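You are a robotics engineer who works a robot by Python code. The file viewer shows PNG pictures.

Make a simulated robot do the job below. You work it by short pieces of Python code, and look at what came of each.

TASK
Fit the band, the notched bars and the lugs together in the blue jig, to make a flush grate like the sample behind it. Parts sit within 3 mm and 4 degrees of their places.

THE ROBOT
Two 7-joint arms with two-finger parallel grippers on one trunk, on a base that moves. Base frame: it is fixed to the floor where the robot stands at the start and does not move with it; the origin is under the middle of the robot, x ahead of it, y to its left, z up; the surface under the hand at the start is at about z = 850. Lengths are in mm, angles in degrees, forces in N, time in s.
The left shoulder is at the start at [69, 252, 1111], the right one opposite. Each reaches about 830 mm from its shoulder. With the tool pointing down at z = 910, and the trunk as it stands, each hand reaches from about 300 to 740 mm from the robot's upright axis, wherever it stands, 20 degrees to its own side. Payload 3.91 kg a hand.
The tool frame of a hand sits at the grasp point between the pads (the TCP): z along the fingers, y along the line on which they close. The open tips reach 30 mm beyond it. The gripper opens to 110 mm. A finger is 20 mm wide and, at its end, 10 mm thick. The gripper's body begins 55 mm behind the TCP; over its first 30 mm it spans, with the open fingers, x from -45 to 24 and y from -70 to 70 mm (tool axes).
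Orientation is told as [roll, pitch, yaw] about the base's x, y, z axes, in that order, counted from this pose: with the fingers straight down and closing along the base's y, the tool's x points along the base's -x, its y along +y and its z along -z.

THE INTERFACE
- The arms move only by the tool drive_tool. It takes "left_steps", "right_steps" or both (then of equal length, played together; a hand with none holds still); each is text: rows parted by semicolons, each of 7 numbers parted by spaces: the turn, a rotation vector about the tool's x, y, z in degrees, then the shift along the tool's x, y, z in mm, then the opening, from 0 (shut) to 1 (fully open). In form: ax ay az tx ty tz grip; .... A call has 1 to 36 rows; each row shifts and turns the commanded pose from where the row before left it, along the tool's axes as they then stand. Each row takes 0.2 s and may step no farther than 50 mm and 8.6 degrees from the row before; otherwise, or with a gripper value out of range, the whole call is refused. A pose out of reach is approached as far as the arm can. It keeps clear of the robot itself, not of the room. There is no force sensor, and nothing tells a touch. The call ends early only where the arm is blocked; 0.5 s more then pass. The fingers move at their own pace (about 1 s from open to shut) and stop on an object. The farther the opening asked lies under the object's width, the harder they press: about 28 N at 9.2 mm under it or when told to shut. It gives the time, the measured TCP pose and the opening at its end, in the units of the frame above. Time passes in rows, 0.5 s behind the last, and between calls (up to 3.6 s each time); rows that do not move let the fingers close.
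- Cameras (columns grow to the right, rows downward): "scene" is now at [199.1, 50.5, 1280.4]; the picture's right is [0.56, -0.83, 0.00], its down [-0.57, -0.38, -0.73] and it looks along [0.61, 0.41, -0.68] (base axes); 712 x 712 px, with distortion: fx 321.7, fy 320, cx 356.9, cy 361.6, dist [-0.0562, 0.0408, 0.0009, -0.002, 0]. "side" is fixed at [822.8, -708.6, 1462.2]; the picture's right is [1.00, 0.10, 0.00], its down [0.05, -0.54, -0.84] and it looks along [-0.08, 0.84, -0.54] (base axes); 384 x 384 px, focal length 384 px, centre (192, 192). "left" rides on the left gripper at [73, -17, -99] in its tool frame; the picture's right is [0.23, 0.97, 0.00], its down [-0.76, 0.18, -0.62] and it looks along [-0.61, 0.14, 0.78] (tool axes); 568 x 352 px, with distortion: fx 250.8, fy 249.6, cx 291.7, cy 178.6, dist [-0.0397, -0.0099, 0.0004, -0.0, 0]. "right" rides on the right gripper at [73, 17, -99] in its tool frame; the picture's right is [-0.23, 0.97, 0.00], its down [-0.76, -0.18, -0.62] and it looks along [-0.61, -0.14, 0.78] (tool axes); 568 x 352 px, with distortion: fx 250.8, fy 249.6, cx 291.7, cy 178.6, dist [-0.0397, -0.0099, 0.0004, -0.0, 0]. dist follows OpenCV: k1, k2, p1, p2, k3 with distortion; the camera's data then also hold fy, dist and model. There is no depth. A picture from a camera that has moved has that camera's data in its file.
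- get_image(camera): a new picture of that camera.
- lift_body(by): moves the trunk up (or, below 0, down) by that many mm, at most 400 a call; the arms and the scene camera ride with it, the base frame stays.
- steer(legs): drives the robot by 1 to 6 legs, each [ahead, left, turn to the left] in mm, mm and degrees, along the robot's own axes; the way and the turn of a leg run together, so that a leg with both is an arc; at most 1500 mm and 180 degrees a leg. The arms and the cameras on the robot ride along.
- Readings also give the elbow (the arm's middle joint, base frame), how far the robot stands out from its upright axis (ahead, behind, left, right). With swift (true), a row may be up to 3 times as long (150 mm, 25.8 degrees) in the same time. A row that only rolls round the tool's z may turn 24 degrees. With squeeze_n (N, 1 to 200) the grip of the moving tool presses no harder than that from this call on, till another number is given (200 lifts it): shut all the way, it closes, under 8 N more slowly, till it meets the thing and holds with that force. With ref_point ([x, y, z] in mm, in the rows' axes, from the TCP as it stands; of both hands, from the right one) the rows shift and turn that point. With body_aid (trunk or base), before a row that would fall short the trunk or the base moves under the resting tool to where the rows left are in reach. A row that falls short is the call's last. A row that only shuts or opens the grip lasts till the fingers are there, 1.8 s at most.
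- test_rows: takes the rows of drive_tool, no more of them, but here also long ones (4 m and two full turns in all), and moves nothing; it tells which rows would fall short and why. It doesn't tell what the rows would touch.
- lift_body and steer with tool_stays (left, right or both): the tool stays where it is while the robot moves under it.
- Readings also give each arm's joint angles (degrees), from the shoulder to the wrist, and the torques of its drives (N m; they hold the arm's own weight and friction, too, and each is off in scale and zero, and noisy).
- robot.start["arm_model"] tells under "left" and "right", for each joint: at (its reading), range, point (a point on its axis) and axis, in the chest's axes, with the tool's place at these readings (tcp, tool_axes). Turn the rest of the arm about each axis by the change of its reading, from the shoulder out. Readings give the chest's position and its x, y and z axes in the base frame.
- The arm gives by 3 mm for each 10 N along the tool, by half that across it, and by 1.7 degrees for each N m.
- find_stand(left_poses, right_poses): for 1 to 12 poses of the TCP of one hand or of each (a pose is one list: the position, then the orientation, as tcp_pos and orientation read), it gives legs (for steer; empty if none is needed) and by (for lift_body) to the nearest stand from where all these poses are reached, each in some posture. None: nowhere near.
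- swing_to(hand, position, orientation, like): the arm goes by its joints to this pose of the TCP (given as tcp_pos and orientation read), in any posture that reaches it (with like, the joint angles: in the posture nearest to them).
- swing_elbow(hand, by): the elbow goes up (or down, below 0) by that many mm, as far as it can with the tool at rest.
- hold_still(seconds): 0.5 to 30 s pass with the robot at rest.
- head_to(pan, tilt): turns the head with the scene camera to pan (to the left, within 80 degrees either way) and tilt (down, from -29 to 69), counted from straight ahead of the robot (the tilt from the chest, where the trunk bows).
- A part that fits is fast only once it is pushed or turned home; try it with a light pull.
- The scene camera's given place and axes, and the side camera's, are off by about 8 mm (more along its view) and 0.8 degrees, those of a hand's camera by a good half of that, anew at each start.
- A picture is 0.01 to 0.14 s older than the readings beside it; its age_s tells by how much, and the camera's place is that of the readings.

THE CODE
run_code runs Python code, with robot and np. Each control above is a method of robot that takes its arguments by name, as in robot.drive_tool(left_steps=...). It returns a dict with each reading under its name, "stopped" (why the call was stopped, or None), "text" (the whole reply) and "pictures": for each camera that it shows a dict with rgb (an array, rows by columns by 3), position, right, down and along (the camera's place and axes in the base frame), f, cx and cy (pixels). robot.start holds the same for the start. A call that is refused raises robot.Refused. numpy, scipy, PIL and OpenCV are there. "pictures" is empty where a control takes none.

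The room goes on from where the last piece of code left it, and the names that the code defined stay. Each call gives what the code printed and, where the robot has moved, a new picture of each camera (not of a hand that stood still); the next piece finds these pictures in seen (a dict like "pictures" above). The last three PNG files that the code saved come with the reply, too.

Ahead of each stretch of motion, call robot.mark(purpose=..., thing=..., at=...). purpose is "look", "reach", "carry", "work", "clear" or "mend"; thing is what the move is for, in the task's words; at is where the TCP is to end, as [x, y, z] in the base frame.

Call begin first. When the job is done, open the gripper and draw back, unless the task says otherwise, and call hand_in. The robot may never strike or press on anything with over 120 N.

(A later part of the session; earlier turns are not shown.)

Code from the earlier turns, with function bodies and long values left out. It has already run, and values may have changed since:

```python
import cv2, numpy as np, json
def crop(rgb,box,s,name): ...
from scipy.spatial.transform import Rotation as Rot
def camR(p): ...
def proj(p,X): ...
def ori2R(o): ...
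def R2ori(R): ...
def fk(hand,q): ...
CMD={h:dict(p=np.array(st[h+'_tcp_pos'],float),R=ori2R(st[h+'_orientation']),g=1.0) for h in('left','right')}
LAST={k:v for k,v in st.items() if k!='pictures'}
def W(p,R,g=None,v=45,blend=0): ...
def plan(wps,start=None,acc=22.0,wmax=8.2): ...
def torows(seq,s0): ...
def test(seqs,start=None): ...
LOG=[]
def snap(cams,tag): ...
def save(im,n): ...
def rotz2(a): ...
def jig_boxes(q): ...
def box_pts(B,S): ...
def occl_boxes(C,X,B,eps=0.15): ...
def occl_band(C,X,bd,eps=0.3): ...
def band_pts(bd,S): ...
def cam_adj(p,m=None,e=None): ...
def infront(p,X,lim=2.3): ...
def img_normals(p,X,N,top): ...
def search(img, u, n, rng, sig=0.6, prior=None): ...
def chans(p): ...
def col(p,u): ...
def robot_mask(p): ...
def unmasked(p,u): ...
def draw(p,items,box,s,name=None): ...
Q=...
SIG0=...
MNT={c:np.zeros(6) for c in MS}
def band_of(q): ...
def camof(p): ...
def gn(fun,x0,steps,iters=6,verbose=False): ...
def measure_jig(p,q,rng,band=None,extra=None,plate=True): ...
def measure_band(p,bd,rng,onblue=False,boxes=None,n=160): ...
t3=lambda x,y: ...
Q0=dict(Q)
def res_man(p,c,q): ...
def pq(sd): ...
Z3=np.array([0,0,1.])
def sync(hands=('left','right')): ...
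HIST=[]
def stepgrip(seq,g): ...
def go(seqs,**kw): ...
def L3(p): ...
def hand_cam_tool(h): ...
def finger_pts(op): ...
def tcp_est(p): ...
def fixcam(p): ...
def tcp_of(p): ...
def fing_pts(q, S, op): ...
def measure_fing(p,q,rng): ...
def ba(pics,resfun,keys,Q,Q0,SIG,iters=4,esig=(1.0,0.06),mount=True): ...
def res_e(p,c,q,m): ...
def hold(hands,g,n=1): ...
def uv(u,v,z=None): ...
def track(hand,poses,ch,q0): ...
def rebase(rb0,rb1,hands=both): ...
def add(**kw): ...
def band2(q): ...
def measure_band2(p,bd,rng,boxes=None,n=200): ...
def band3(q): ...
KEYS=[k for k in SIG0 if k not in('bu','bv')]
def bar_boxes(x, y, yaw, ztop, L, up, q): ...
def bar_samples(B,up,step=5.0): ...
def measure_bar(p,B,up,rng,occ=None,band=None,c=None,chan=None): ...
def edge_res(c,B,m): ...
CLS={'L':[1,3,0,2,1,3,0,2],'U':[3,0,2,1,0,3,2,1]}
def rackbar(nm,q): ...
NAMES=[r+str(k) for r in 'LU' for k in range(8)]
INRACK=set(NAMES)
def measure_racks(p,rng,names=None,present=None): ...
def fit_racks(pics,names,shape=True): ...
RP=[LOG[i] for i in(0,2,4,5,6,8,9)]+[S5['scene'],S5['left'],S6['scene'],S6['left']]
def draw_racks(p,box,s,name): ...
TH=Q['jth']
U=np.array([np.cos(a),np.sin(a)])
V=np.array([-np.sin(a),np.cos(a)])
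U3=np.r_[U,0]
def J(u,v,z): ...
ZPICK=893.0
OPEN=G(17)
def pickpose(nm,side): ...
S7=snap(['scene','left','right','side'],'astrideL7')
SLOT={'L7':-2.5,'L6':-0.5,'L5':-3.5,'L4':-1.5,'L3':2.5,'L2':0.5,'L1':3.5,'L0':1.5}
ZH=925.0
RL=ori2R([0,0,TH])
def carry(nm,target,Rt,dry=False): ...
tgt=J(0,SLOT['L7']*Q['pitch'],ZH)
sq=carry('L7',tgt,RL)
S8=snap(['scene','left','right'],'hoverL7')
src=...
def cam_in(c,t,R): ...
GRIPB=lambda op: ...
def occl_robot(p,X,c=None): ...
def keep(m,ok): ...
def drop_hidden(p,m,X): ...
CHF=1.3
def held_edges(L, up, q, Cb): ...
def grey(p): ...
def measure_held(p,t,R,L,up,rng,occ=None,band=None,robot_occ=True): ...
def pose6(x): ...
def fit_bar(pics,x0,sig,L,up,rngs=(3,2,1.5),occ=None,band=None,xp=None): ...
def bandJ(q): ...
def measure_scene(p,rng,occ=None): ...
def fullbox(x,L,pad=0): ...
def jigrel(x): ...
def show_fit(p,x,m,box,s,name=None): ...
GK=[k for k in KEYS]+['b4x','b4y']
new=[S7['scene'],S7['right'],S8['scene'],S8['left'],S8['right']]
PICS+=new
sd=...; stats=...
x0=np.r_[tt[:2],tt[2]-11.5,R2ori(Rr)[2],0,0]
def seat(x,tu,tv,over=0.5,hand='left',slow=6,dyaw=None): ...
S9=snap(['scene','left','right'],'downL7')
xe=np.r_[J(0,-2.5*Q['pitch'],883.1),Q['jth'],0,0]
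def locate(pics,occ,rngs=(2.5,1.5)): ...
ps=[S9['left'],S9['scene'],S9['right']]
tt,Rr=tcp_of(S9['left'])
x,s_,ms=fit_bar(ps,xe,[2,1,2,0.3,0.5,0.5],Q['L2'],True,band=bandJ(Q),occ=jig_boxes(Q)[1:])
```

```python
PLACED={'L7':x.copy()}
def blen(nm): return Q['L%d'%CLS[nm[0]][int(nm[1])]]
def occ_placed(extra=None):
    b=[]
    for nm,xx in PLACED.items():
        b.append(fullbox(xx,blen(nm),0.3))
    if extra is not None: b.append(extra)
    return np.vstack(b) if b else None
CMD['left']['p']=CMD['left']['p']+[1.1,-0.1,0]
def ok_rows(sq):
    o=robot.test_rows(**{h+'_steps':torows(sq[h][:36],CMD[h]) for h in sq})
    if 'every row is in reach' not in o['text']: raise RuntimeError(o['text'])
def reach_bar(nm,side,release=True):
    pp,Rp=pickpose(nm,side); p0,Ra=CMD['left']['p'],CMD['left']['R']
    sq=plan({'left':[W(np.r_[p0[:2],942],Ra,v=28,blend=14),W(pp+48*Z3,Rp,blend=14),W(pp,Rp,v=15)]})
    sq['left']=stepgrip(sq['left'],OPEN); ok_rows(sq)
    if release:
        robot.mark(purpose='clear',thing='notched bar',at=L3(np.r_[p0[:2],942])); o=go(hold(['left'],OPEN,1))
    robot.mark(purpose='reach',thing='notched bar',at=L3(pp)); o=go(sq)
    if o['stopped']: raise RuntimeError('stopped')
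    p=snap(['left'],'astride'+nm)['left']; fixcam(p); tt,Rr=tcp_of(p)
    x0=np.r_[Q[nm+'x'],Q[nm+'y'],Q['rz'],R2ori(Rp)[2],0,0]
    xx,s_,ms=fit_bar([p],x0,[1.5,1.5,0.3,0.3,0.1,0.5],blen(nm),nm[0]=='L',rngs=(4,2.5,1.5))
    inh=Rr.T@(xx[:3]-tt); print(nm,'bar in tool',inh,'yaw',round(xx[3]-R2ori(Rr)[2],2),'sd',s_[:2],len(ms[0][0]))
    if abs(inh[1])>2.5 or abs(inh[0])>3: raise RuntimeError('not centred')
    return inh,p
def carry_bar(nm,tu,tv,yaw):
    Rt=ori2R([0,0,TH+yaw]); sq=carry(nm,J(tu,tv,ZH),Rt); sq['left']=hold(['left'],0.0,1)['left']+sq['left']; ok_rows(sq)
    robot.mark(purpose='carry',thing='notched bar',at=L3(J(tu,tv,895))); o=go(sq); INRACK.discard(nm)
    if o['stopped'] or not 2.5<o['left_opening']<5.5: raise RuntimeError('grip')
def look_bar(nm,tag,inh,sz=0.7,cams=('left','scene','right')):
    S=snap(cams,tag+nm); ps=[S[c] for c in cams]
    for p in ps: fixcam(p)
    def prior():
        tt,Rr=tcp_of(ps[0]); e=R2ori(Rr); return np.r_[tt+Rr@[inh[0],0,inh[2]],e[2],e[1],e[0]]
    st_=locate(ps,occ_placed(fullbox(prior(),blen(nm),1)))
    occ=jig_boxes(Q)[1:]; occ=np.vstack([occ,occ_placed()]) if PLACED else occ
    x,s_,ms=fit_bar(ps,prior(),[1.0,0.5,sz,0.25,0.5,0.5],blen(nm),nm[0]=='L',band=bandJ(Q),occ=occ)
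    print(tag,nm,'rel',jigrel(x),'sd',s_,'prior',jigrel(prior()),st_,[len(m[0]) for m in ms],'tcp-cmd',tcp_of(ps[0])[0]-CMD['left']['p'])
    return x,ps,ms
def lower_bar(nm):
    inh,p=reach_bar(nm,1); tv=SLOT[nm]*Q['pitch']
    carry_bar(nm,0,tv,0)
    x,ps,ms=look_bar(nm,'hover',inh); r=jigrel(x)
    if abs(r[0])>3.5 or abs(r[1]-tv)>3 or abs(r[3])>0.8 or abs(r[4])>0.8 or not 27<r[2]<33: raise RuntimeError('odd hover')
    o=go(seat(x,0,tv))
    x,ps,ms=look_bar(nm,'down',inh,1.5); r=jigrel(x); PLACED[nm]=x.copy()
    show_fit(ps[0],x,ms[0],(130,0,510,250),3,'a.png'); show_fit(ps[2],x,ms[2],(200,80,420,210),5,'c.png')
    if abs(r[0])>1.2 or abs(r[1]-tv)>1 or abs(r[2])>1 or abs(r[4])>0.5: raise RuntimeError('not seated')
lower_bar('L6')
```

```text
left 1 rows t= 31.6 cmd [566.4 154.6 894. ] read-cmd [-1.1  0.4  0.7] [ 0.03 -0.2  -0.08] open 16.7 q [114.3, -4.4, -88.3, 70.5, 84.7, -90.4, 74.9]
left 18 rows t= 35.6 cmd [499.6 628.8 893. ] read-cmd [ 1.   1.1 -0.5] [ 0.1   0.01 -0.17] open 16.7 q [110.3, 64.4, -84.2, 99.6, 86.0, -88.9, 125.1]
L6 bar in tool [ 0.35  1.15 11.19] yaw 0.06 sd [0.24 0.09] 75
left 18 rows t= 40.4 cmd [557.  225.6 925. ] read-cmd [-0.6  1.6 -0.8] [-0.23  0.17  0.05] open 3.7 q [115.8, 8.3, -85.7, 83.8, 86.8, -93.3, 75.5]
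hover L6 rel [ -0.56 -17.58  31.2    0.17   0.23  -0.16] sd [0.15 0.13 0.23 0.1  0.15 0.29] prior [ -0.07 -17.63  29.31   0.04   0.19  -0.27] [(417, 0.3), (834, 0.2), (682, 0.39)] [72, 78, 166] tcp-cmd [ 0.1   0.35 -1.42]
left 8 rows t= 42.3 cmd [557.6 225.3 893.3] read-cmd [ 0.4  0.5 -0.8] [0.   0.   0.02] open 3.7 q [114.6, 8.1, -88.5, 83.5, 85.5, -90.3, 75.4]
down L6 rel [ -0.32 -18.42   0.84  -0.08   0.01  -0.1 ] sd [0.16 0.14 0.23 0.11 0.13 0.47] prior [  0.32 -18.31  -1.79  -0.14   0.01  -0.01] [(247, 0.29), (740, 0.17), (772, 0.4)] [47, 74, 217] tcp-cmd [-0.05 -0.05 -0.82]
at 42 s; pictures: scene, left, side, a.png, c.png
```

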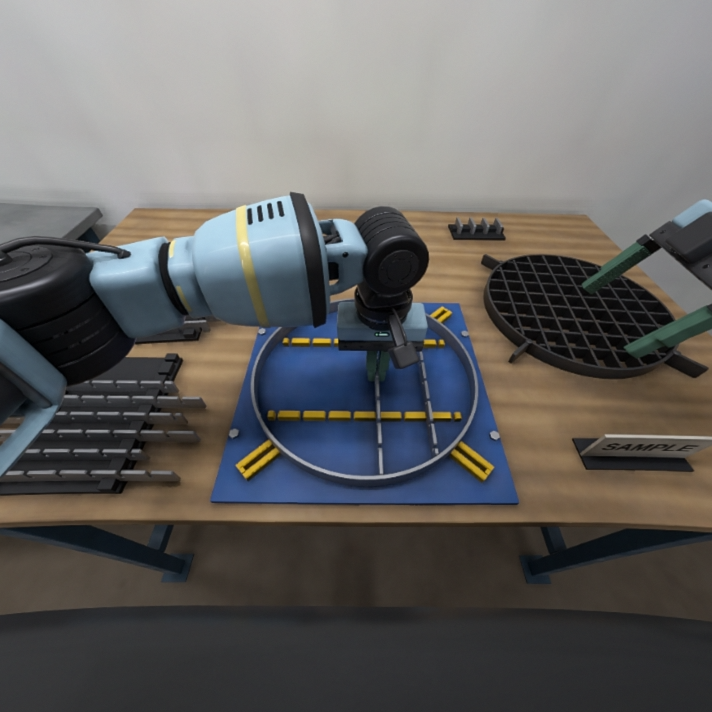

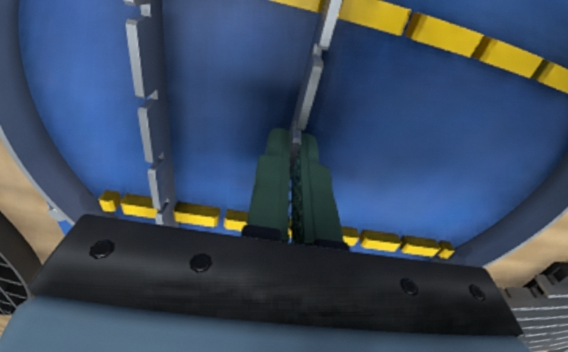

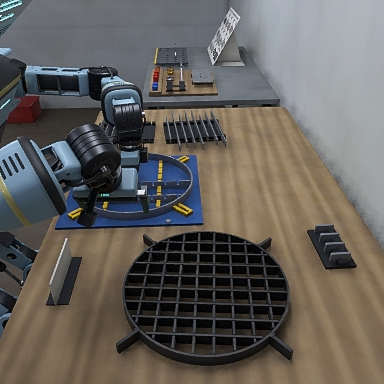

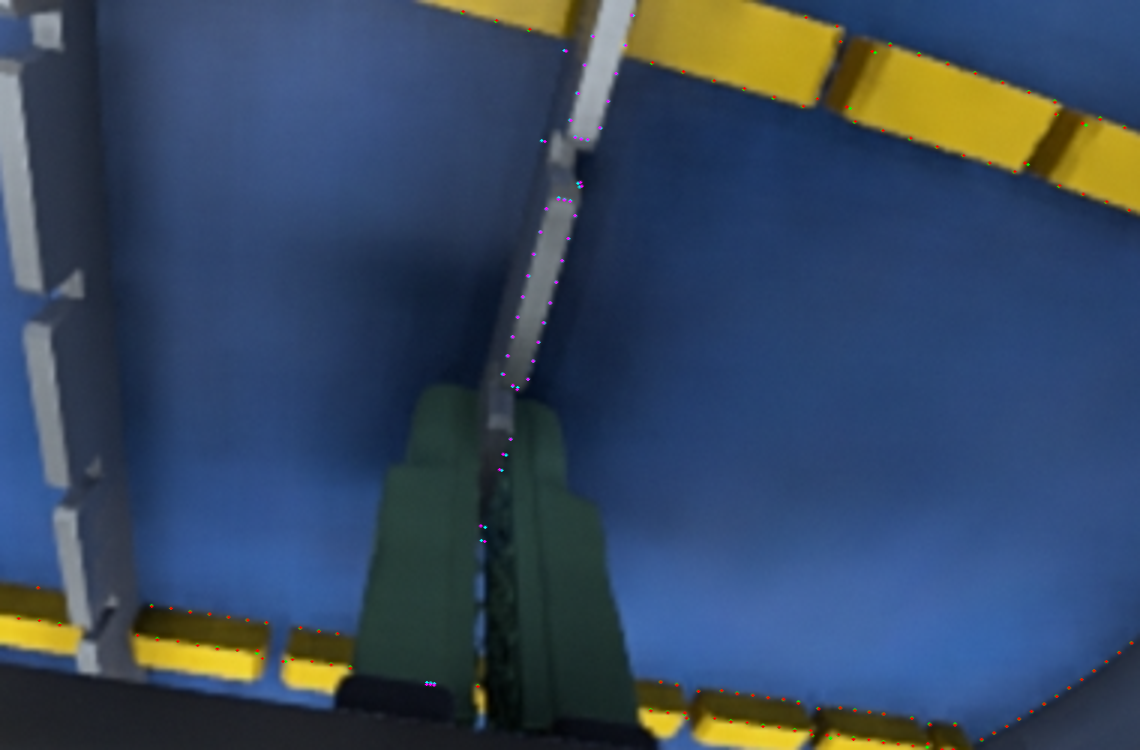

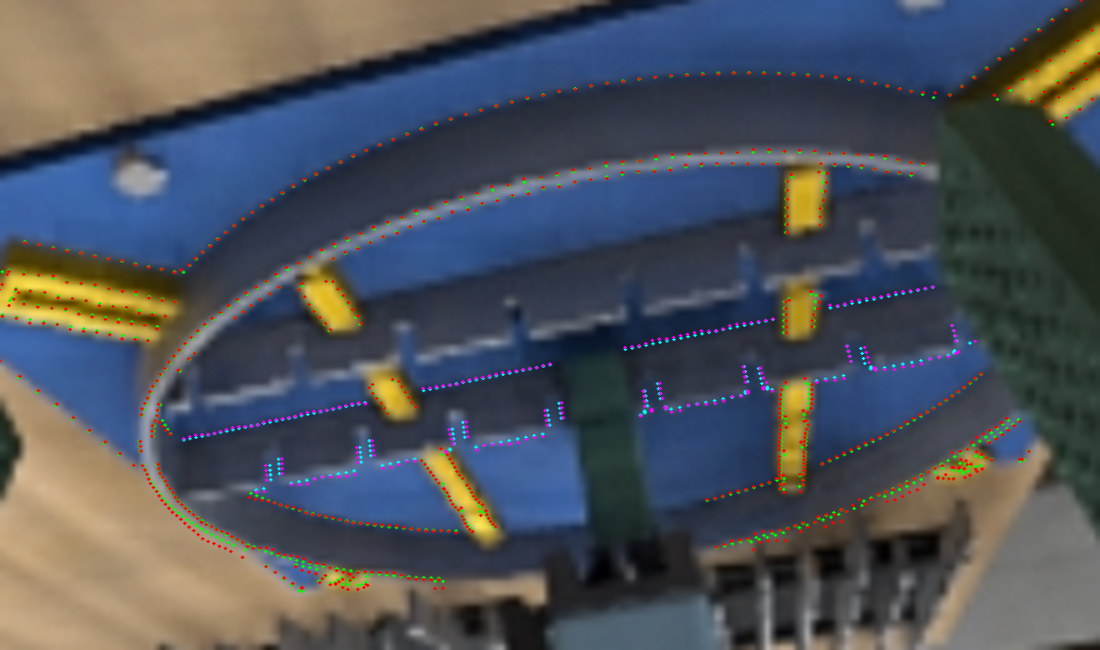

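```python
PB=np.zeros(3); PB[:]=-0.7*U3
def pickpose(nm,side): return np.array([Q[nm+'x'],Q[nm+'y'],ZPICK+0.7])+PB,ori2R([0,0,Q[nm+'a']-(180 if side<0 else 0)])
lower_bar('L5')
```

```text
left 1 rows t= 43.0 cmd [557.6 225.3 893.3] read-cmd [ 0.5 -0.9 -0.2] [-0.1  -0.01  0.02] open 17.0 q [114.6, 8.0, -88.5, 83.4, 85.5, -90.3, 75.4]
left 18 rows t= 46.9 cmd [472.  625.  893.7] read-cmd [ 0.7  1.4 -0.5] [ 0.01 -0.1  -0.09] open 17.0 q [110.1, 68.9, -84.0, 106.5, 86.4, -88.7, 127.5]
L5 bar in tool [ 0.45 -0.73 12.21] yaw 0.12 sd [0.22 0.09] 74
left 18 rows t= 51.1 cmd [571.7 119.  925. ] read-cmd [-0.5  0.7  0.8] [ 0.11 -0.09  0.05] open 3.9 q [117.9, -11.4, -87.1, 61.8, 87.5, -92.3, 73.2]
hover L5 rel [  -1.55 -125.81   31.46    0.04    0.05   -0.11] sd [0.15 0.15 0.27 0.15 0.22 0.29] prior [  -1.15 -125.78   29.38   -0.02   -0.07    0.09] [(333, 0.42), (637, 0.23), (678, 0.38)] [67, 66, 97] tcp-cmd [-0.84 -0.42 -0.33]
left 8 rows t= 53.0 cmd [573.2 119.5 893. ] read-cmd [-2.9  1.7 -0.7] [-0.28 -0.14 -0.11] open 3.9 q [114.7, -11.2, -88.5, 61.6, 85.2, -89.8, 72.9]
down L5 rel [  -0.41 -125.25   -0.07   -0.07   -0.     -0.29] sd [0.19 0.16 0.49 0.16 0.33 0.4 ] prior [  -0.04 -125.2    -2.31   -0.1    -0.11   -0.21] [(231, 0.57), (530, 0.23), (478, 0.43)] [47, 41, 48] tcp-cmd [-1.33 -0.14 -0.05]
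at 53 s; pictures: scene, left, side, a.png, c.png
```

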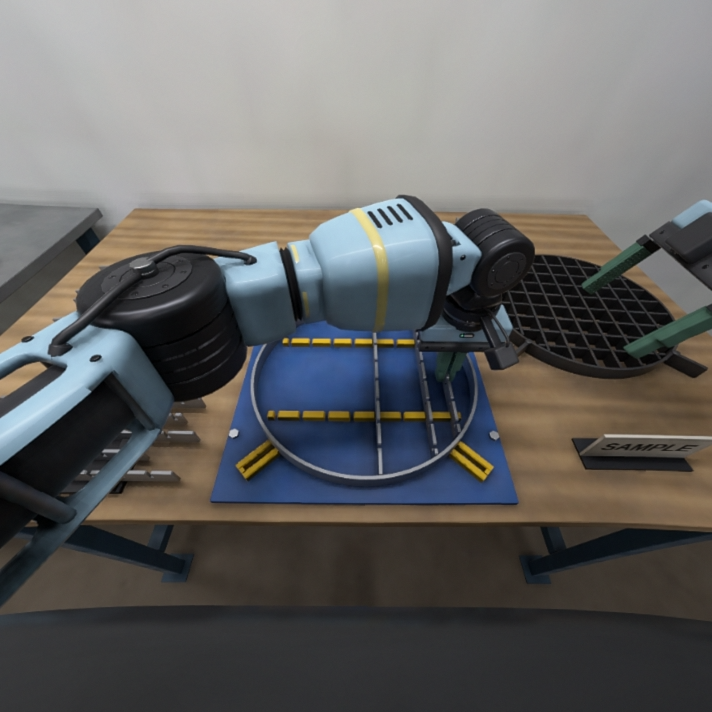

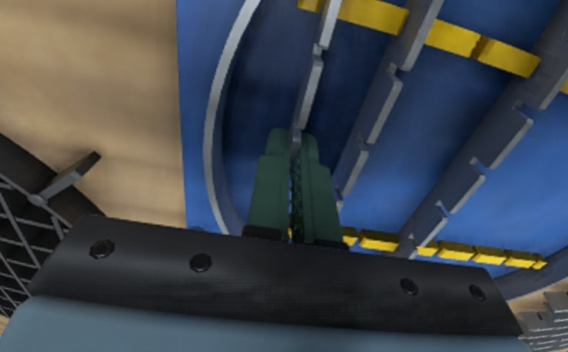

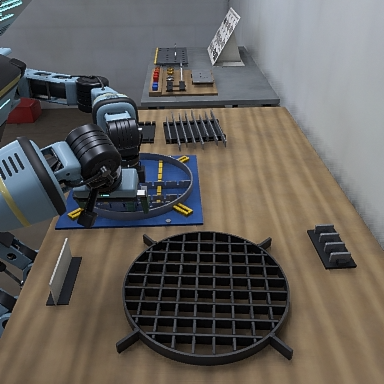

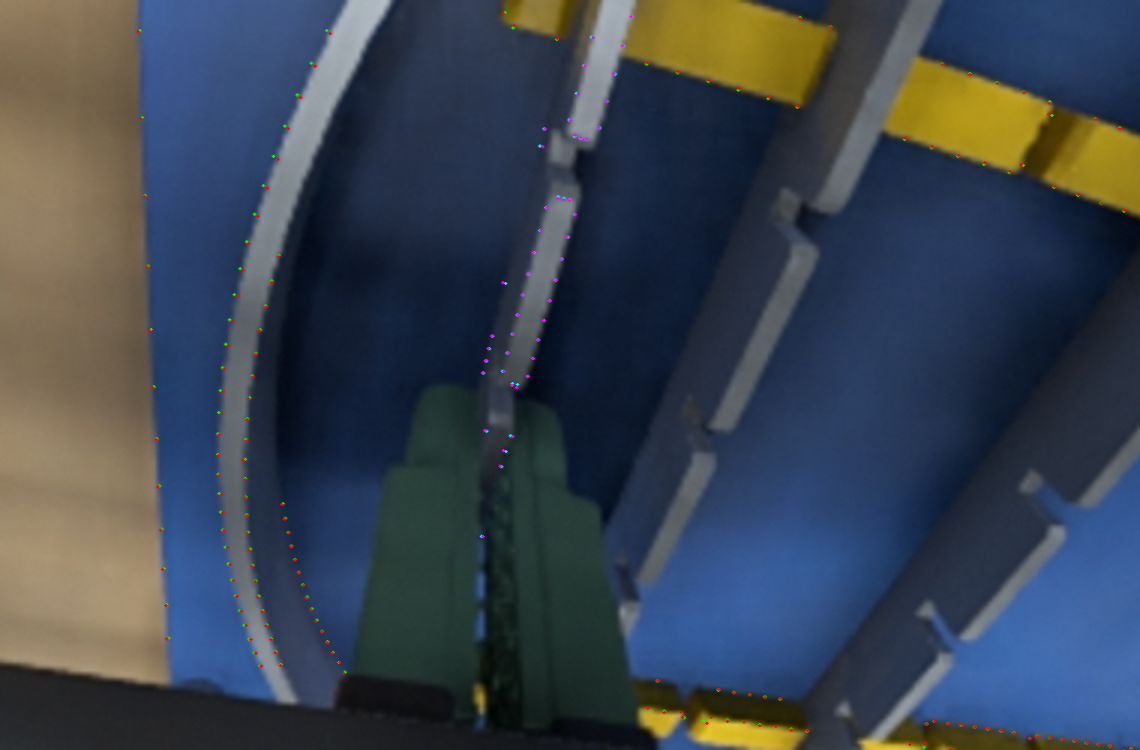

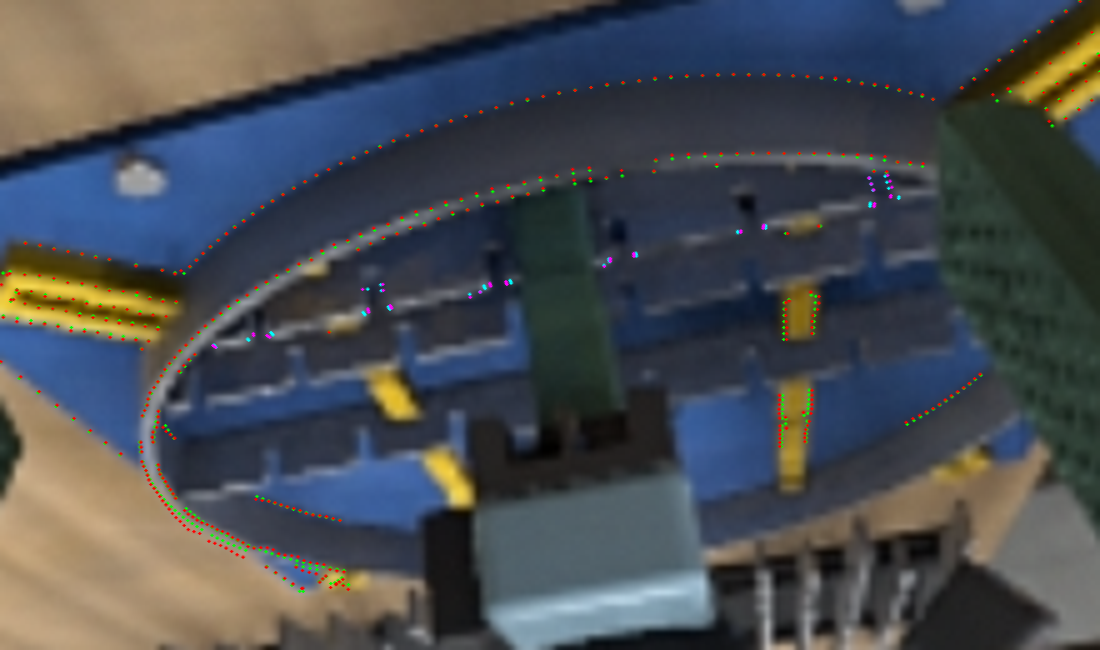

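```python
for p in [p for p in LOG if p['tag'].startswith('astrideL') and p['cam']=='left']:
    k=int(p['tag'][-1]); out=[]
    for nm in (f'L{k}',f'L{k-1}',f'L{k-2}'):
        x0=np.r_[Q[nm+'x'],Q[nm+'y'],882,Q[nm+'a'],0,0]
        xx,s_,ms=fit_bar([p],x0,[1.5,1.5,3,0.3,0.05,0.5],blen(nm),True,rngs=(4,2.5,1.5)); out.append((xx[:3]-x0[:3]).round(2)); out.append(round(s_[2],2))
    print(p['tag'],out,tcp_of(p)[0][2])
for h,c,o in HIST[-13:]: print(h,(np.array(o[h+'_tcp_pos'])-c['p']).round(1),o['chest position'])
```

```text
astrideL7 [array([ 0.11, -0.28,  1.4 ]), np.float64(0.51), array([ 0.25, -0.29,  1.21]), np.float64(0.99), array([ 0.61, -0.29,  1.42]), np.float64(0.43)] 891.6693775174732
astrideL6 [array([ 0.34, -0.46,  1.2 ]), np.float64(0.52), array([ 0.54, -0.38,  1.11]), np.float64(0.96), array([ 0.8 , -0.52,  1.33]), np.float64(0.42)] 892.1607235238029
astrideL5 [array([1.17, 0.34, 1.46]), np.float64(0.54), array([1.25, 0.31, 1.36]), np.float64(0.99), array([ 1.16, -0.01,  1.48]), np.float64(0.45)] 893.1256475611797
left [ 1.7  0.4 -1.3] [100.7, 185.1, 1122.1]
right [-0.7  1.5 -1.6] [100.7, 185.1, 1122.1]
left [ 1.3  0.4 -1. ] [100.4, 185.1, 1122.1]
left [ 2.7  1.  -0.7] [101.5, 186.2, 1120.1]
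left [1.7 0.6 0.3] [101.4, 186.1, 1120.1]
left [-1.1  0.4  0.7] [101.3, 186.1, 1120.1]
left [ 1.   1.1 -0.5] [100.5, 186.1, 1121.9]
left [-0.6  1.6 -0.8] [101.3, 184.5, 1121.5]
left [ 0.4  0.5 -0.8] [101.0, 184.9, 1119.9]
left [ 0.5 -0.9 -0.2] [101.0, 184.8, 1119.9]
left [ 0.7  1.4 -0.5] [100.8, 184.9, 1121.8]
left [-0.5  0.7  0.8] [101.4, 183.5, 1119.7]
left [-2.9  1.7 -0.7] [101.3, 183.2, 1119.7]
at 53 s; pictures: none, as the robot has not moved
```

```python
Q['rz']=883.1; ZPICK=894.6; ZH=926.0; PB[:]=0
ast=[p for p in LOG if p['tag'].startswith('astrideL') and p['cam']=='left']
for p in ast: p['present']={n for n in NAMES if n[0]=='U' or int(n[1])<=int(p['tag'][-1])}
S7['scene']['polys']=S7['scene'].get('polys',[])+[[[0,200],[150,270],[140,370],[90,370],[0,300]]]; S7['scene']['present']=set(NAMES)
RP2=RP+ast+[S7['scene']]
for rng in (2.5,1.5):
    for p in RP2: measure_racks(p,rng)
    fit_racks(RP2,NAMES,shape=False)
for nm in NAMES: print(nm,round(Q[nm+'x']*U[0]+Q[nm+'y']*U[1],2),round(Q[nm+'x']*V[0]+Q[nm+'y']*V[1],2),round(Q[nm+'a']-TH-90,2),end=' | ')
print()
def resync(p,gain=0.7):
    tt,Rr=tcp_of(p); CMD[p['cam']]['p']=CMD[p['cam']]['p']+gain*np.r_[(tt-CMD[p['cam']]['p'])[:2],0]
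resync([p for p in LOG if p['tag']=='downL5' and p['cam']=='left'][0])
def lower_bar(nm):
    inh,p=reach_bar(nm,1); tv=SLOT[nm]*Q['pitch']
    carry_bar(nm,0,tv,0)
    x,ps,ms=look_bar(nm,'hover',inh); r=jigrel(x)
    if abs(r[0])>3.5 or abs(r[1]-tv)>3 or abs(r[3])>0.8 or abs(r[4])>0.8 or not 27<r[2]<34: raise RuntimeError('odd hover')
    o=go(seat(x,0.2,tv,over=0.3))
    x,ps,ms=look_bar(nm,'down',inh,1.5); r=jigrel(x); PLACED[nm]=x.copy(); resync(ps[0],0.5)
    show_fit(ps[0],x,ms[0],(130,0,510,250),3,'a.png')
    if abs(r[0])>1.2 or abs(r[1]-tv)>1 or abs(r[2])>1.2 or abs(r[4])>0.5: raise RuntimeError('not seated')
lower_bar('L4')
```

```text
L0 417.56 553.25 -0.03 | L1 444.55 553.43 -0.08 | L2 471.49 553.3 -0.08 | L3 498.46 553.37 -0.03 | L4 525.46 553.41 -0.01 | L5 552.31 553.32 -0.01 | L6 579.33 553.22 -0.11 | L7 606.35 553.23 -0.13 | U0 676.27 543.48 5.0 | U1 703.03 546.9 5.01 | U2 729.88 548.75 5.02 | U3 756.74 551.78 4.95 | U4 783.57 554.45 4.95 | U5 810.31 555.56 5.02 | U6 837.05 558.56 5.03 | U7 864.27 561.94 5.05 | 
left 1 rows t= 53.7 cmd [572.2 119.4 893. ] read-cmd [-0.   1.9  0.2] [-0.18 -0.13 -0.11] open 16.8 q [114.7, -11.0, -88.5, 61.7, 85.2, -89.8, 72.9]
left 18 rows t= 57.7 cmd [445.  620.  895.3] read-cmd [ 1.7  0.3 -1.5] [ 0.24 -0.27 -0.14] open 16.8 q [110.6, 72.5, -84.2, 112.7, 86.6, -88.7, 130.1]
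L4 bar in tool [-0.99  0.29 11.  ] yaw 0.06 sd [0.2  0.09] 78
left 18 rows t= 61.9 cmd [561.9 190.  926. ] read-cmd [ 0.5  0.3 -0.3] [-0.17 -0.23  0.05] open 3.9 q [116.9, 2.0, -86.4, 77.6, 87.2, -92.8, 75.9]
hover L4 rel [  1.31 -54.55  31.61   0.2   -0.24  -0.09] sd [0.15 0.14 0.28 0.11 0.2  0.3 ] prior [  1.4  -54.46  31.37   0.06  -0.19  -0.18] [(389, 0.28), (758, 0.21), (673, 0.43)] [68, 72, 98] tcp-cmd [ 0.28 -0.62 -0.56]
left 8 rows t= 63.7 cmd [560.7 190.6 894.1] read-cmd [ 0.8  1.6 -0.2] [-0.18 -0.13 -0.05] open 3.9 q [113.9, 2.3, -87.9, 77.8, 84.6, -90.6, 75.4]
down L4 rel [  0.74 -53.51   0.38  -0.14  -0.22  -0.17] sd [0.18 0.15 0.29 0.12 0.17 0.46] prior [  0.74 -53.42   0.18  -0.28  -0.1   -0.23] [(257, 0.34), (619, 0.19), (649, 0.41)] [46, 67, 69] tcp-cmd [ 0.7  -0.26  0.17]
at 64 s; pictures: scene, left, side, a.png
```

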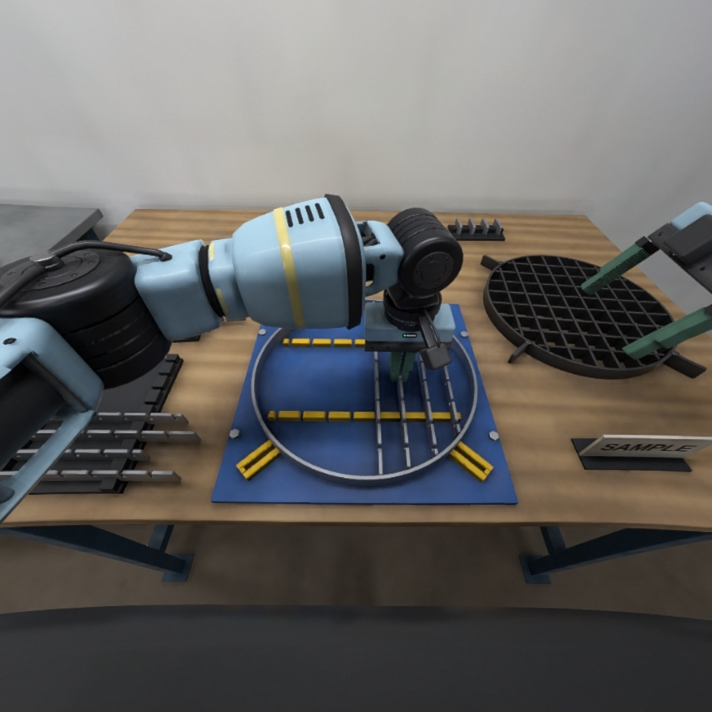

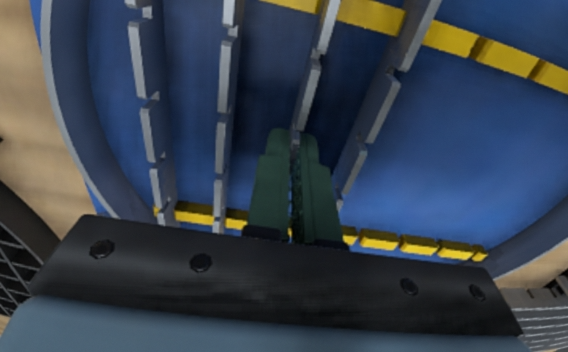

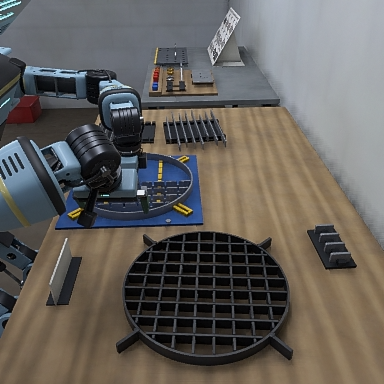

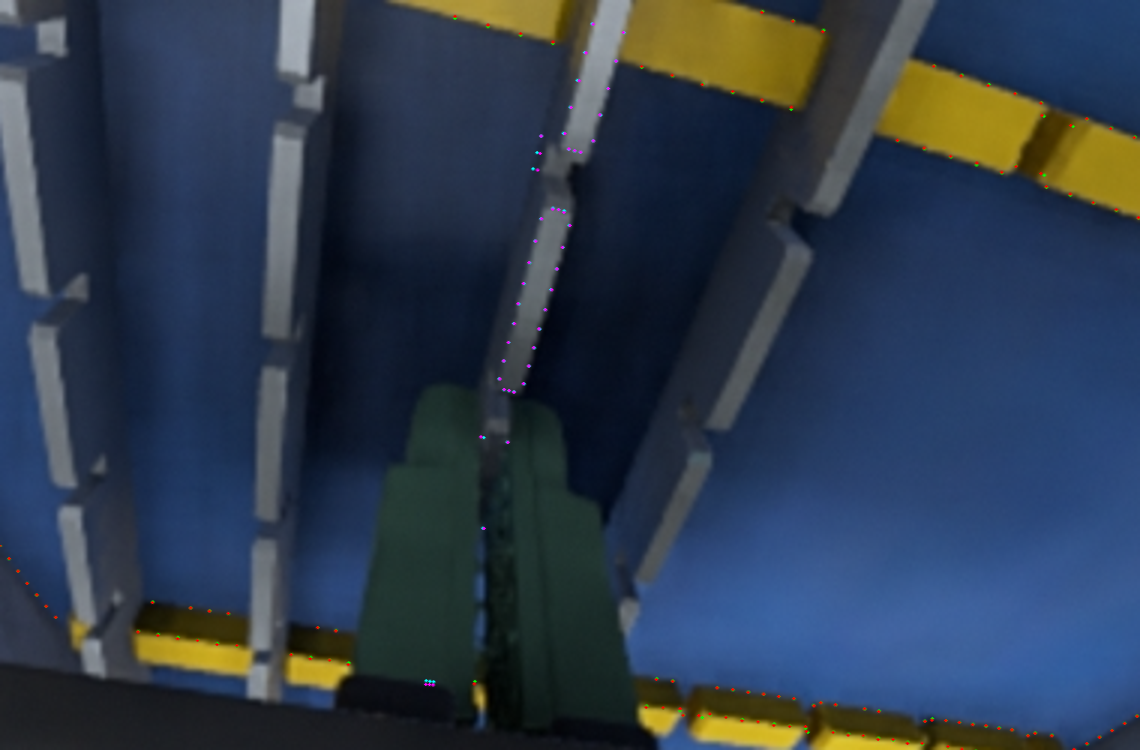

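```python
def sideview(p,x,ar,zr,s,yoff=None):
    c=camof(p); t,R=pose6(x); cb=cam_in(c,t,R); y=np.sign(cb['position'][1])*2 if yoff is None else yoff
    A,Z=np.meshgrid(np.arange(ar[0],ar[1],1/s),np.arange(zr[1],zr[0],-1/s)); q=proj(cb,np.stack([A,0*A+y,Z],-1)).astype(np.float32)
    im=cv2.remap(p['rgb'],q[...,0],q[...,1],cv2.INTER_CUBIC); im=np.clip(im*1.5,0,255).astype(np.uint8)
    for k in range(8):
        for d in(-2.5,2.5): cc=int(round(((k-3.5)*Q['pitch']+d-ar[0])*s)); cv2.line(im,(cc,int(zr[1]*s)+int(3*s)),(cc,int(zr[1]*s)+int(5*s)),(255,0,0),1)
    for z in(0,-12.5,-25): r=int(round((zr[1]-z)*s)); im[r,::8]=(0,255,0)
    return im
pL=[p for p in LOG if p['tag']=='downL5' and p['cam']=='left'][0]; p4=[p for p in LOG if p['tag']=='downL4' and p['cam']=='left'][0]
save(np.vstack([sideview(pL,PLACED['L6'],(-80,30),(-28,8),12),sideview(pL,PLACED['L7'],(-80,30),(-28,8),12),sideview(p4,PLACED['L5'],(-80,30),(-28,8),12)]),'a.png')
def fit_placed(pics,names=None,rngs=(2,1.5)):
    out={}
    for nm in names or PLACED:
        x0=PLACED[nm].copy(); x0[2]=Q['zp']+25; x0[4:]=0
        occ=np.vstack([jig_boxes(Q)[1:]]+[fullbox(PLACED[o],blen(o),0) for o in PLACED if o!=nm and not(nm[0]=='L' and o[0]=='U')])
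        x,s_,ms=fit_bar(pics,x0,[1,1,0.05,0.2,0.02,1.5],blen(nm),nm[0]=='L',rngs=rngs,occ=occ,band=bandJ(Q)); out[nm]=x
        print('  ',nm,jigrel(x),s_[:2],[len(m[0]) for m in ms])
    return out
for tag in('downL5','hoverL4','downL4'):
    print(tag); fit_placed([p for p in LOG if p['tag']==tag and p['cam']=='left'],['L7','L6','L5']+(['L4'] if tag=='downL4' else []))
```

```text
downL5
   L7 [ -0.33 -90.22  -0.    -0.22   0.     0.08] [0.3 0.1] [77]
   L6 [ -0.41 -18.82  -0.    -0.22   0.     0.84] [0.15 0.11] [143]
   L5 [  -0.35 -125.26    0.     -0.08   -0.     -0.43] [0.2  0.14] [47]
hoverL4
   L7 [ -0.47 -90.13   0.    -0.19  -0.     0.02] [0.16 0.07] [110]
   L6 [ -0.29 -18.45   0.    -0.16   0.     0.11] [0.27 0.11] [76]
   L5 [  -0.23 -125.32    0.     -0.08   -0.     -0.33] [0.17 0.07] [129]
downL4
   L7 [ -0.3  -90.03   0.    -0.17  -0.    -0.35] [0.15 0.07] [95]
   L6 [ -0.24 -18.37   0.    -0.18   0.     0.06] [0.31 0.1 ] [71]
   L5 [  -0.23 -125.28    0.     -0.06   -0.     -0.42] [0.14 0.07] [99]
   L4 [  0.83 -53.48   0.    -0.16  -0.     0.34] [0.18 0.15] [44]
at 64 s; pictures: a.png
```

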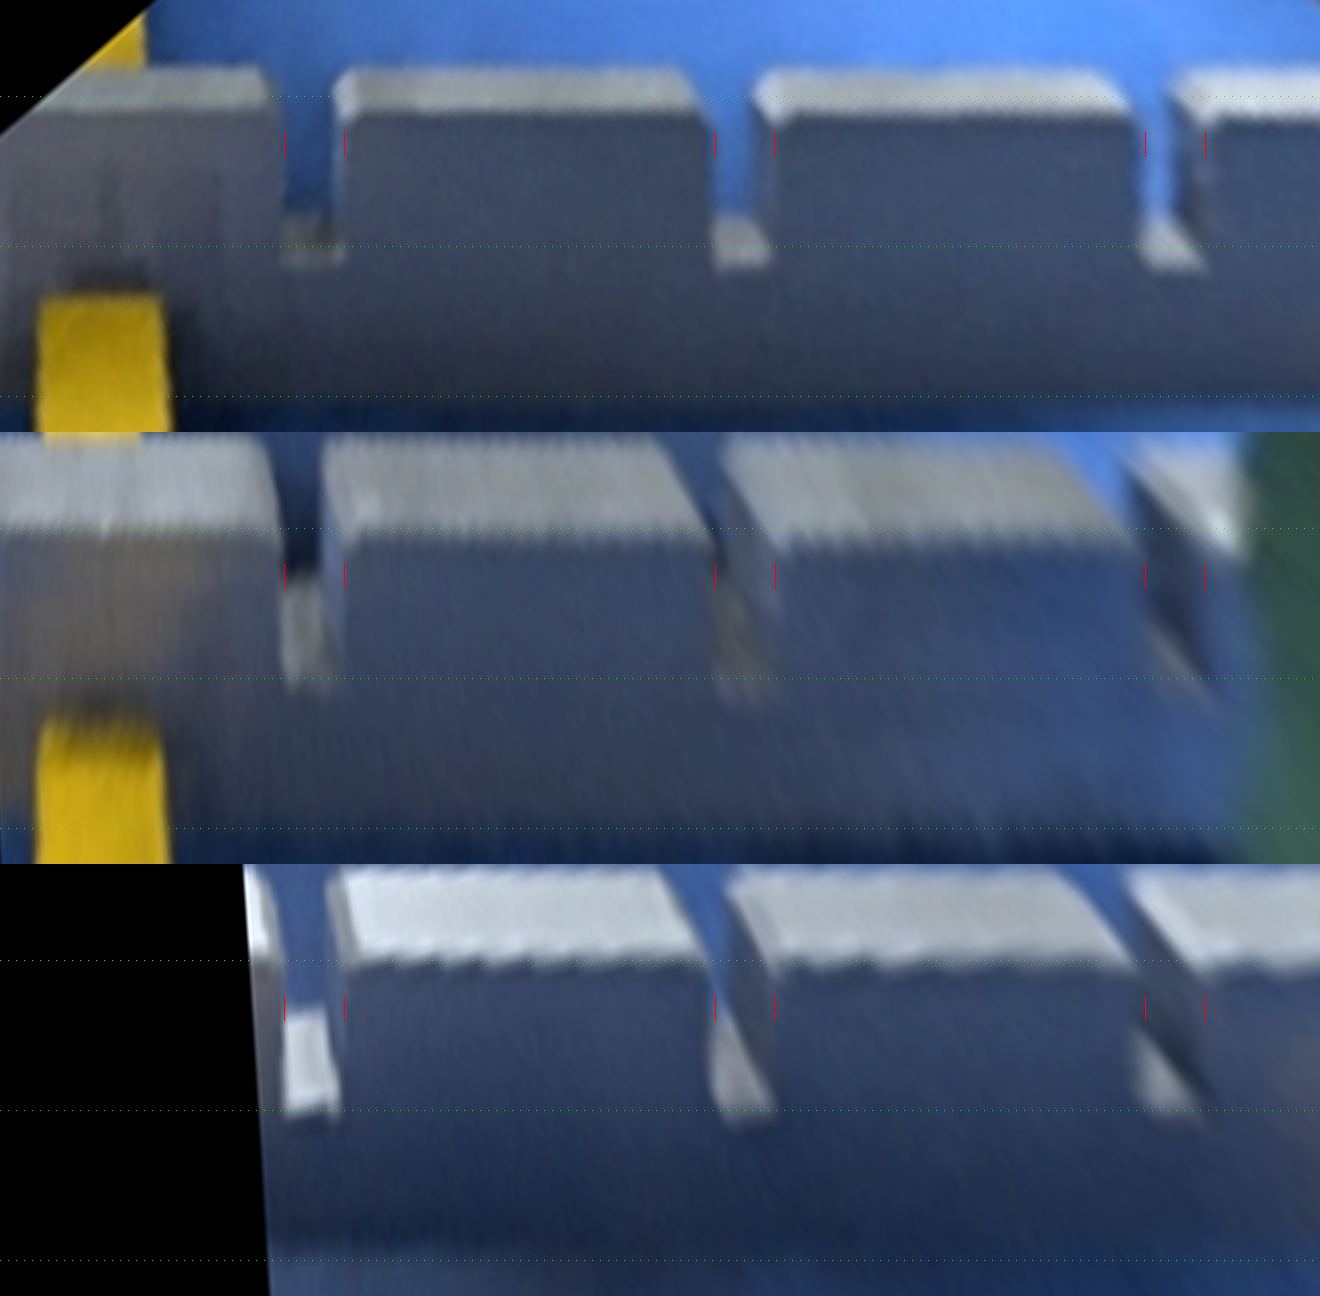

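```python
UT=-0.27
def trim(nm,x,inh):
    r=jigrel(x); d=(UT-r[0])*U3
    robot.mark(purpose='carry',thing='notched bar',at=L3(CMD['left']['p']+d))
    go({'left':[(CMD['left']['p']+d,CMD['left']['R'],0.0)]})
    PLACED.pop(nm,None); x,ps,ms=look_bar(nm,'trim',inh,1.5); PLACED[nm]=x.copy(); return x,ps
inh=np.array([-0.99,0.29,11.0]); x,ps=trim('L4',PLACED['L4'],inh)
_=fit_placed(ps[:1])
```

```text
left 1 rows t= 64.0 cmd [560.  190.4 894.1] read-cmd [ 0.6 -0.1  2. ] [-0.17 -0.22 -0.05] open 3.9 q [113.9, 2.3, -87.9, 78.0, 84.6, -90.6, 75.5]
trim L4 rel [  0.1  -53.79   0.32  -0.23  -0.22  -0.18] sd [0.18 0.15 0.3  0.12 0.17 0.47] prior [  0.08 -53.67   0.13  -0.31  -0.13  -0.18] [(247, 0.41), (625, 0.21), (638, 0.39)] [45, 67, 68] tcp-cmd [ 0.73 -0.33  0.12]
   L7 [ -0.28 -90.22   0.    -0.14  -0.    -0.03] [0.16 0.07] [94]
   L6 [ -0.47 -18.54   0.    -0.15   0.     0.25] [0.19 0.1 ] [79]
   L5 [  -0.26 -125.44    0.     -0.04    0.     -0.67] [0.13 0.07] [100]
   L4 [  0.17 -53.77   0.    -0.24  -0.    -0.08] [0.18 0.15] [43]
at 64 s; pictures: scene, side
```

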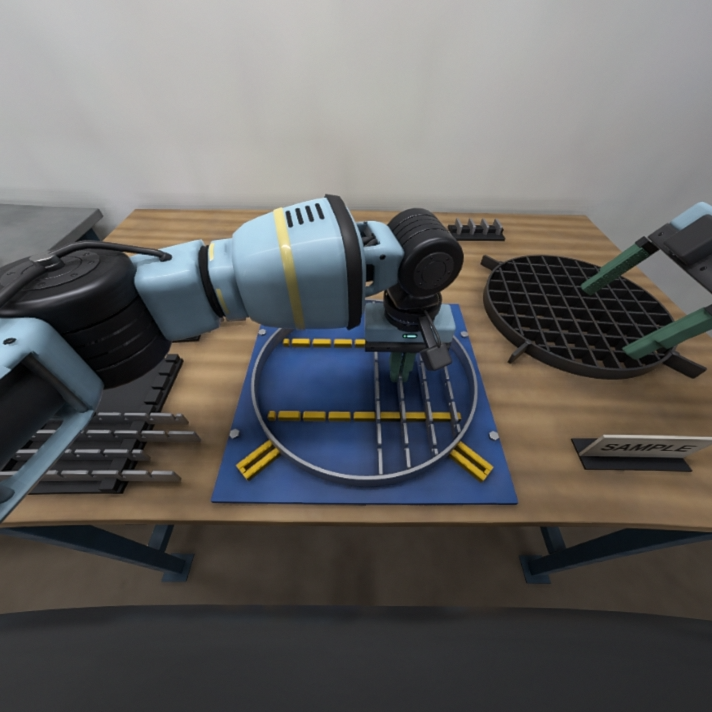

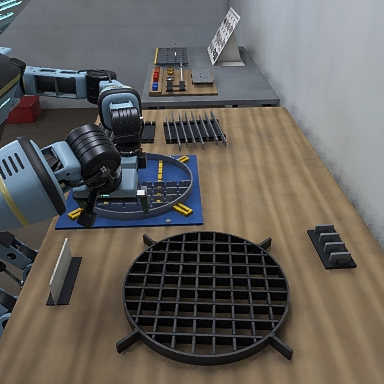

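```python
UT=-0.1
def lower_bar(nm):
    inh,p=reach_bar(nm,1); tv=SLOT[nm]*Q['pitch']
    carry_bar(nm,UT+inh[0],tv,0)
    x,ps,ms=look_bar(nm,'hover',inh); r=jigrel(x)
    if abs(r[0])>3.5 or abs(r[1]-tv)>3 or abs(r[3])>0.8 or abs(r[4])>0.8 or not 27<r[2]<34: raise RuntimeError('odd hover')
    o=go(seat(x,UT,tv,over=0.1,dyaw=-0.6*(r[3]+0.1)))
    x,ps,ms=look_bar(nm,'down',inh,1.5); r=jigrel(x); PLACED[nm]=x.copy(); resync(ps[0],0.5)
    show_fit(ps[0],x,ms[0],(130,0,510,250),3,'a.png')
    if abs(r[0])>1.2 or abs(r[1]-tv)>1 or abs(r[2])>1.2 or abs(r[4])>0.5: raise RuntimeError('not seated')
    return inh,ps
inh,ps=lower_bar('L3')
```

```text
left 1 rows t= 64.6 cmd [560.  190.4 894.1] read-cmd [-0.8  0.7  0. ] [-0.17 -0.22 -0.05] open 16.8 q [113.8, 2.3, -88.0, 78.2, 84.5, -90.5, 75.7]
left 18 rows t= 68.6 cmd [418.2 616.2 895.3] read-cmd [-1.2 -0.1 -1. ] [-0.21  0.07 -0.21] open 16.8 q [109.5, 76.5, -84.1, 118.6, 86.7, -88.1, 132.0]
L3 bar in tool [-0.47 -1.77 11.27] yaw 0.09 sd [0.28 0.09] 62
left 18 rows t= 72.9 cmd [541.7 332.1 926. ] read-cmd [-0.5  1.6 -0.9] [0.07 0.21 0.15] open 3.6 q [115.5, 25.7, -85.1, 97.2, 87.5, -93.9, 71.7]
hover L3 rel [ 0.4  90.05 28.92  0.12  0.33  0.05] sd [0.28 0.15 0.47 0.14 0.35 0.29] prior [ 0.01 90.04 30.19  0.14  0.15  0.11] [(264, 0.46), (899, 0.21), (628, 0.37)] [66, 63, 56] tcp-cmd [-0.09  0.34 -1.46]
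left 7 rows t= 74.4 cmd [541.3 331.6 897. ] read-cmd [-0.7  1.4 10.1] [ 0.08 -0.59  0.39] open 3.6 q [113.6, 25.7, -85.9, 97.2, 85.1, -92.3, 71.6]
down L3 rel [ 0.88 89.82 11.39  0.54 -2.15  0.13] sd [0.21 0.15 0.41 0.14 0.33 0.32] prior [ 0.23 89.92 11.69  0.13 -0.63 -0.01] [(232, 0.48), (870, 0.2), (572, 0.36)] [67, 47, 74] tcp-cmd [0.42 0.72 9.05]
Traceback (most recent call last):
  File "code36", line 12, in <module>
    inh,ps=lower_bar('L3')
           ~~~~~~~~~^^^^^^
  File "code36", line 10, in lower_bar
    if abs(r[0])>1.2 or abs(r[1]-tv)>1 or abs(r[2])>1.2 or abs(r[4])>0.5: raise RuntimeError('not seated')
                                                                          ^^^^^^^^^^^^^^^^^^^^^^^^^^^^^^^^
RuntimeError: not seated
at 74 s; pictures: scene, left, side, a.png
```

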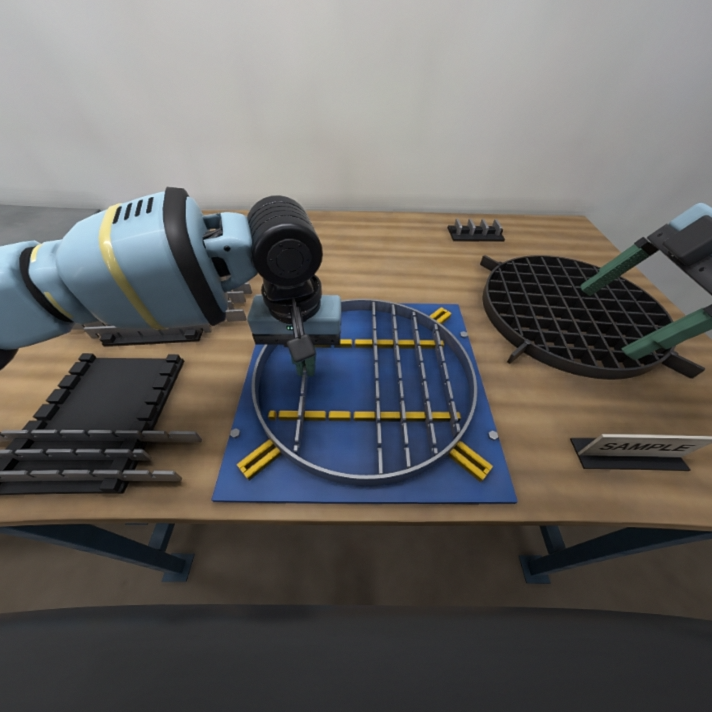

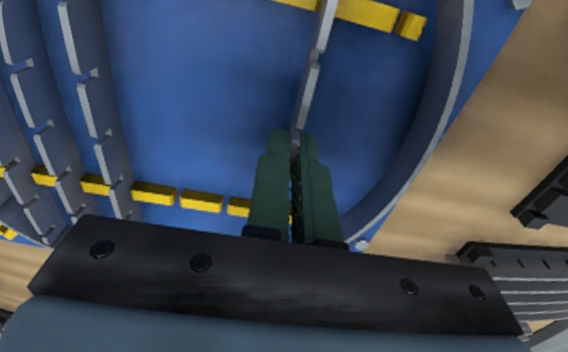

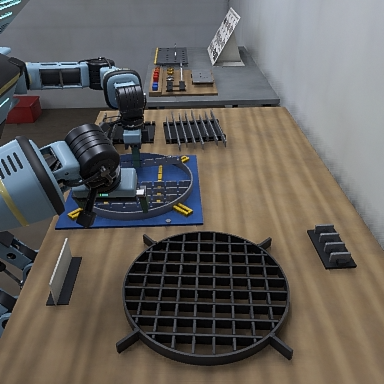

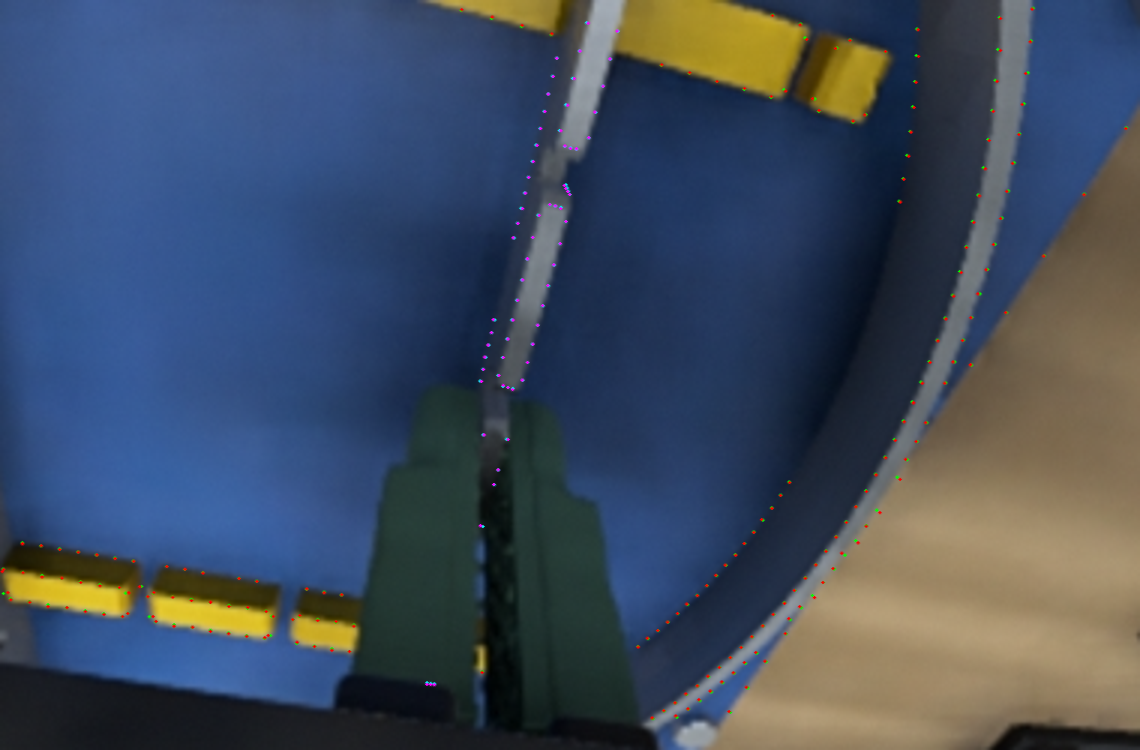

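```python
ps=[p for p in LOG if p['tag']=='downL3']; ps=[[p for p in ps if p['cam']==c][0] for c in('left','scene','right')]
PLACED.pop('L3')
x=np.r_[J(0.5,89.8,894.5),TH+0.3,-2,0]
for pit in(-1,-3,-5.5):
    x[4]=pit; xx,s_,ms=fit_bar(ps,x,[1.5,0.5,1,0.5,4,0.5],blen('L3'),True,rngs=(3,2,1.5),band=bandJ(Q),occ=np.vstack([jig_boxes(Q)[1:],occ_placed()])); print(jigrel(xx),s_,[len(m[0]) for m in ms])
sd_=snap(['side'],'downL3')['side']
crop(ps[2]['rgb'],(210,100,420,210),6.5,'a.png'); crop(ps[1]['rgb'],(250,350,350,490),8,'b.png'); crop(sd_['rgb'],(80,140,210,200),10,'c.png'); print(LAST['left_joint torques'])
```

```text
[ 1.23 89.9  11.56  0.19 -5.16  0.  ] [0.18 0.15 0.36 0.16 0.31 0.32] [63, 56, 96]
[ 1.23 89.89 11.59  0.18 -5.19 -0.01] [0.17 0.15 0.36 0.16 0.31 0.32] [62, 56, 97]
[ 1.23 89.89 11.6   0.18 -5.21 -0.01] [0.17 0.15 0.36 0.16 0.31 0.32] [62, 56, 97]
[8.39, -0.91, 0.9, -1.16, -0.24, 0.47, 0.03]
at 74 s; pictures: a.png, b.png, c.png
```

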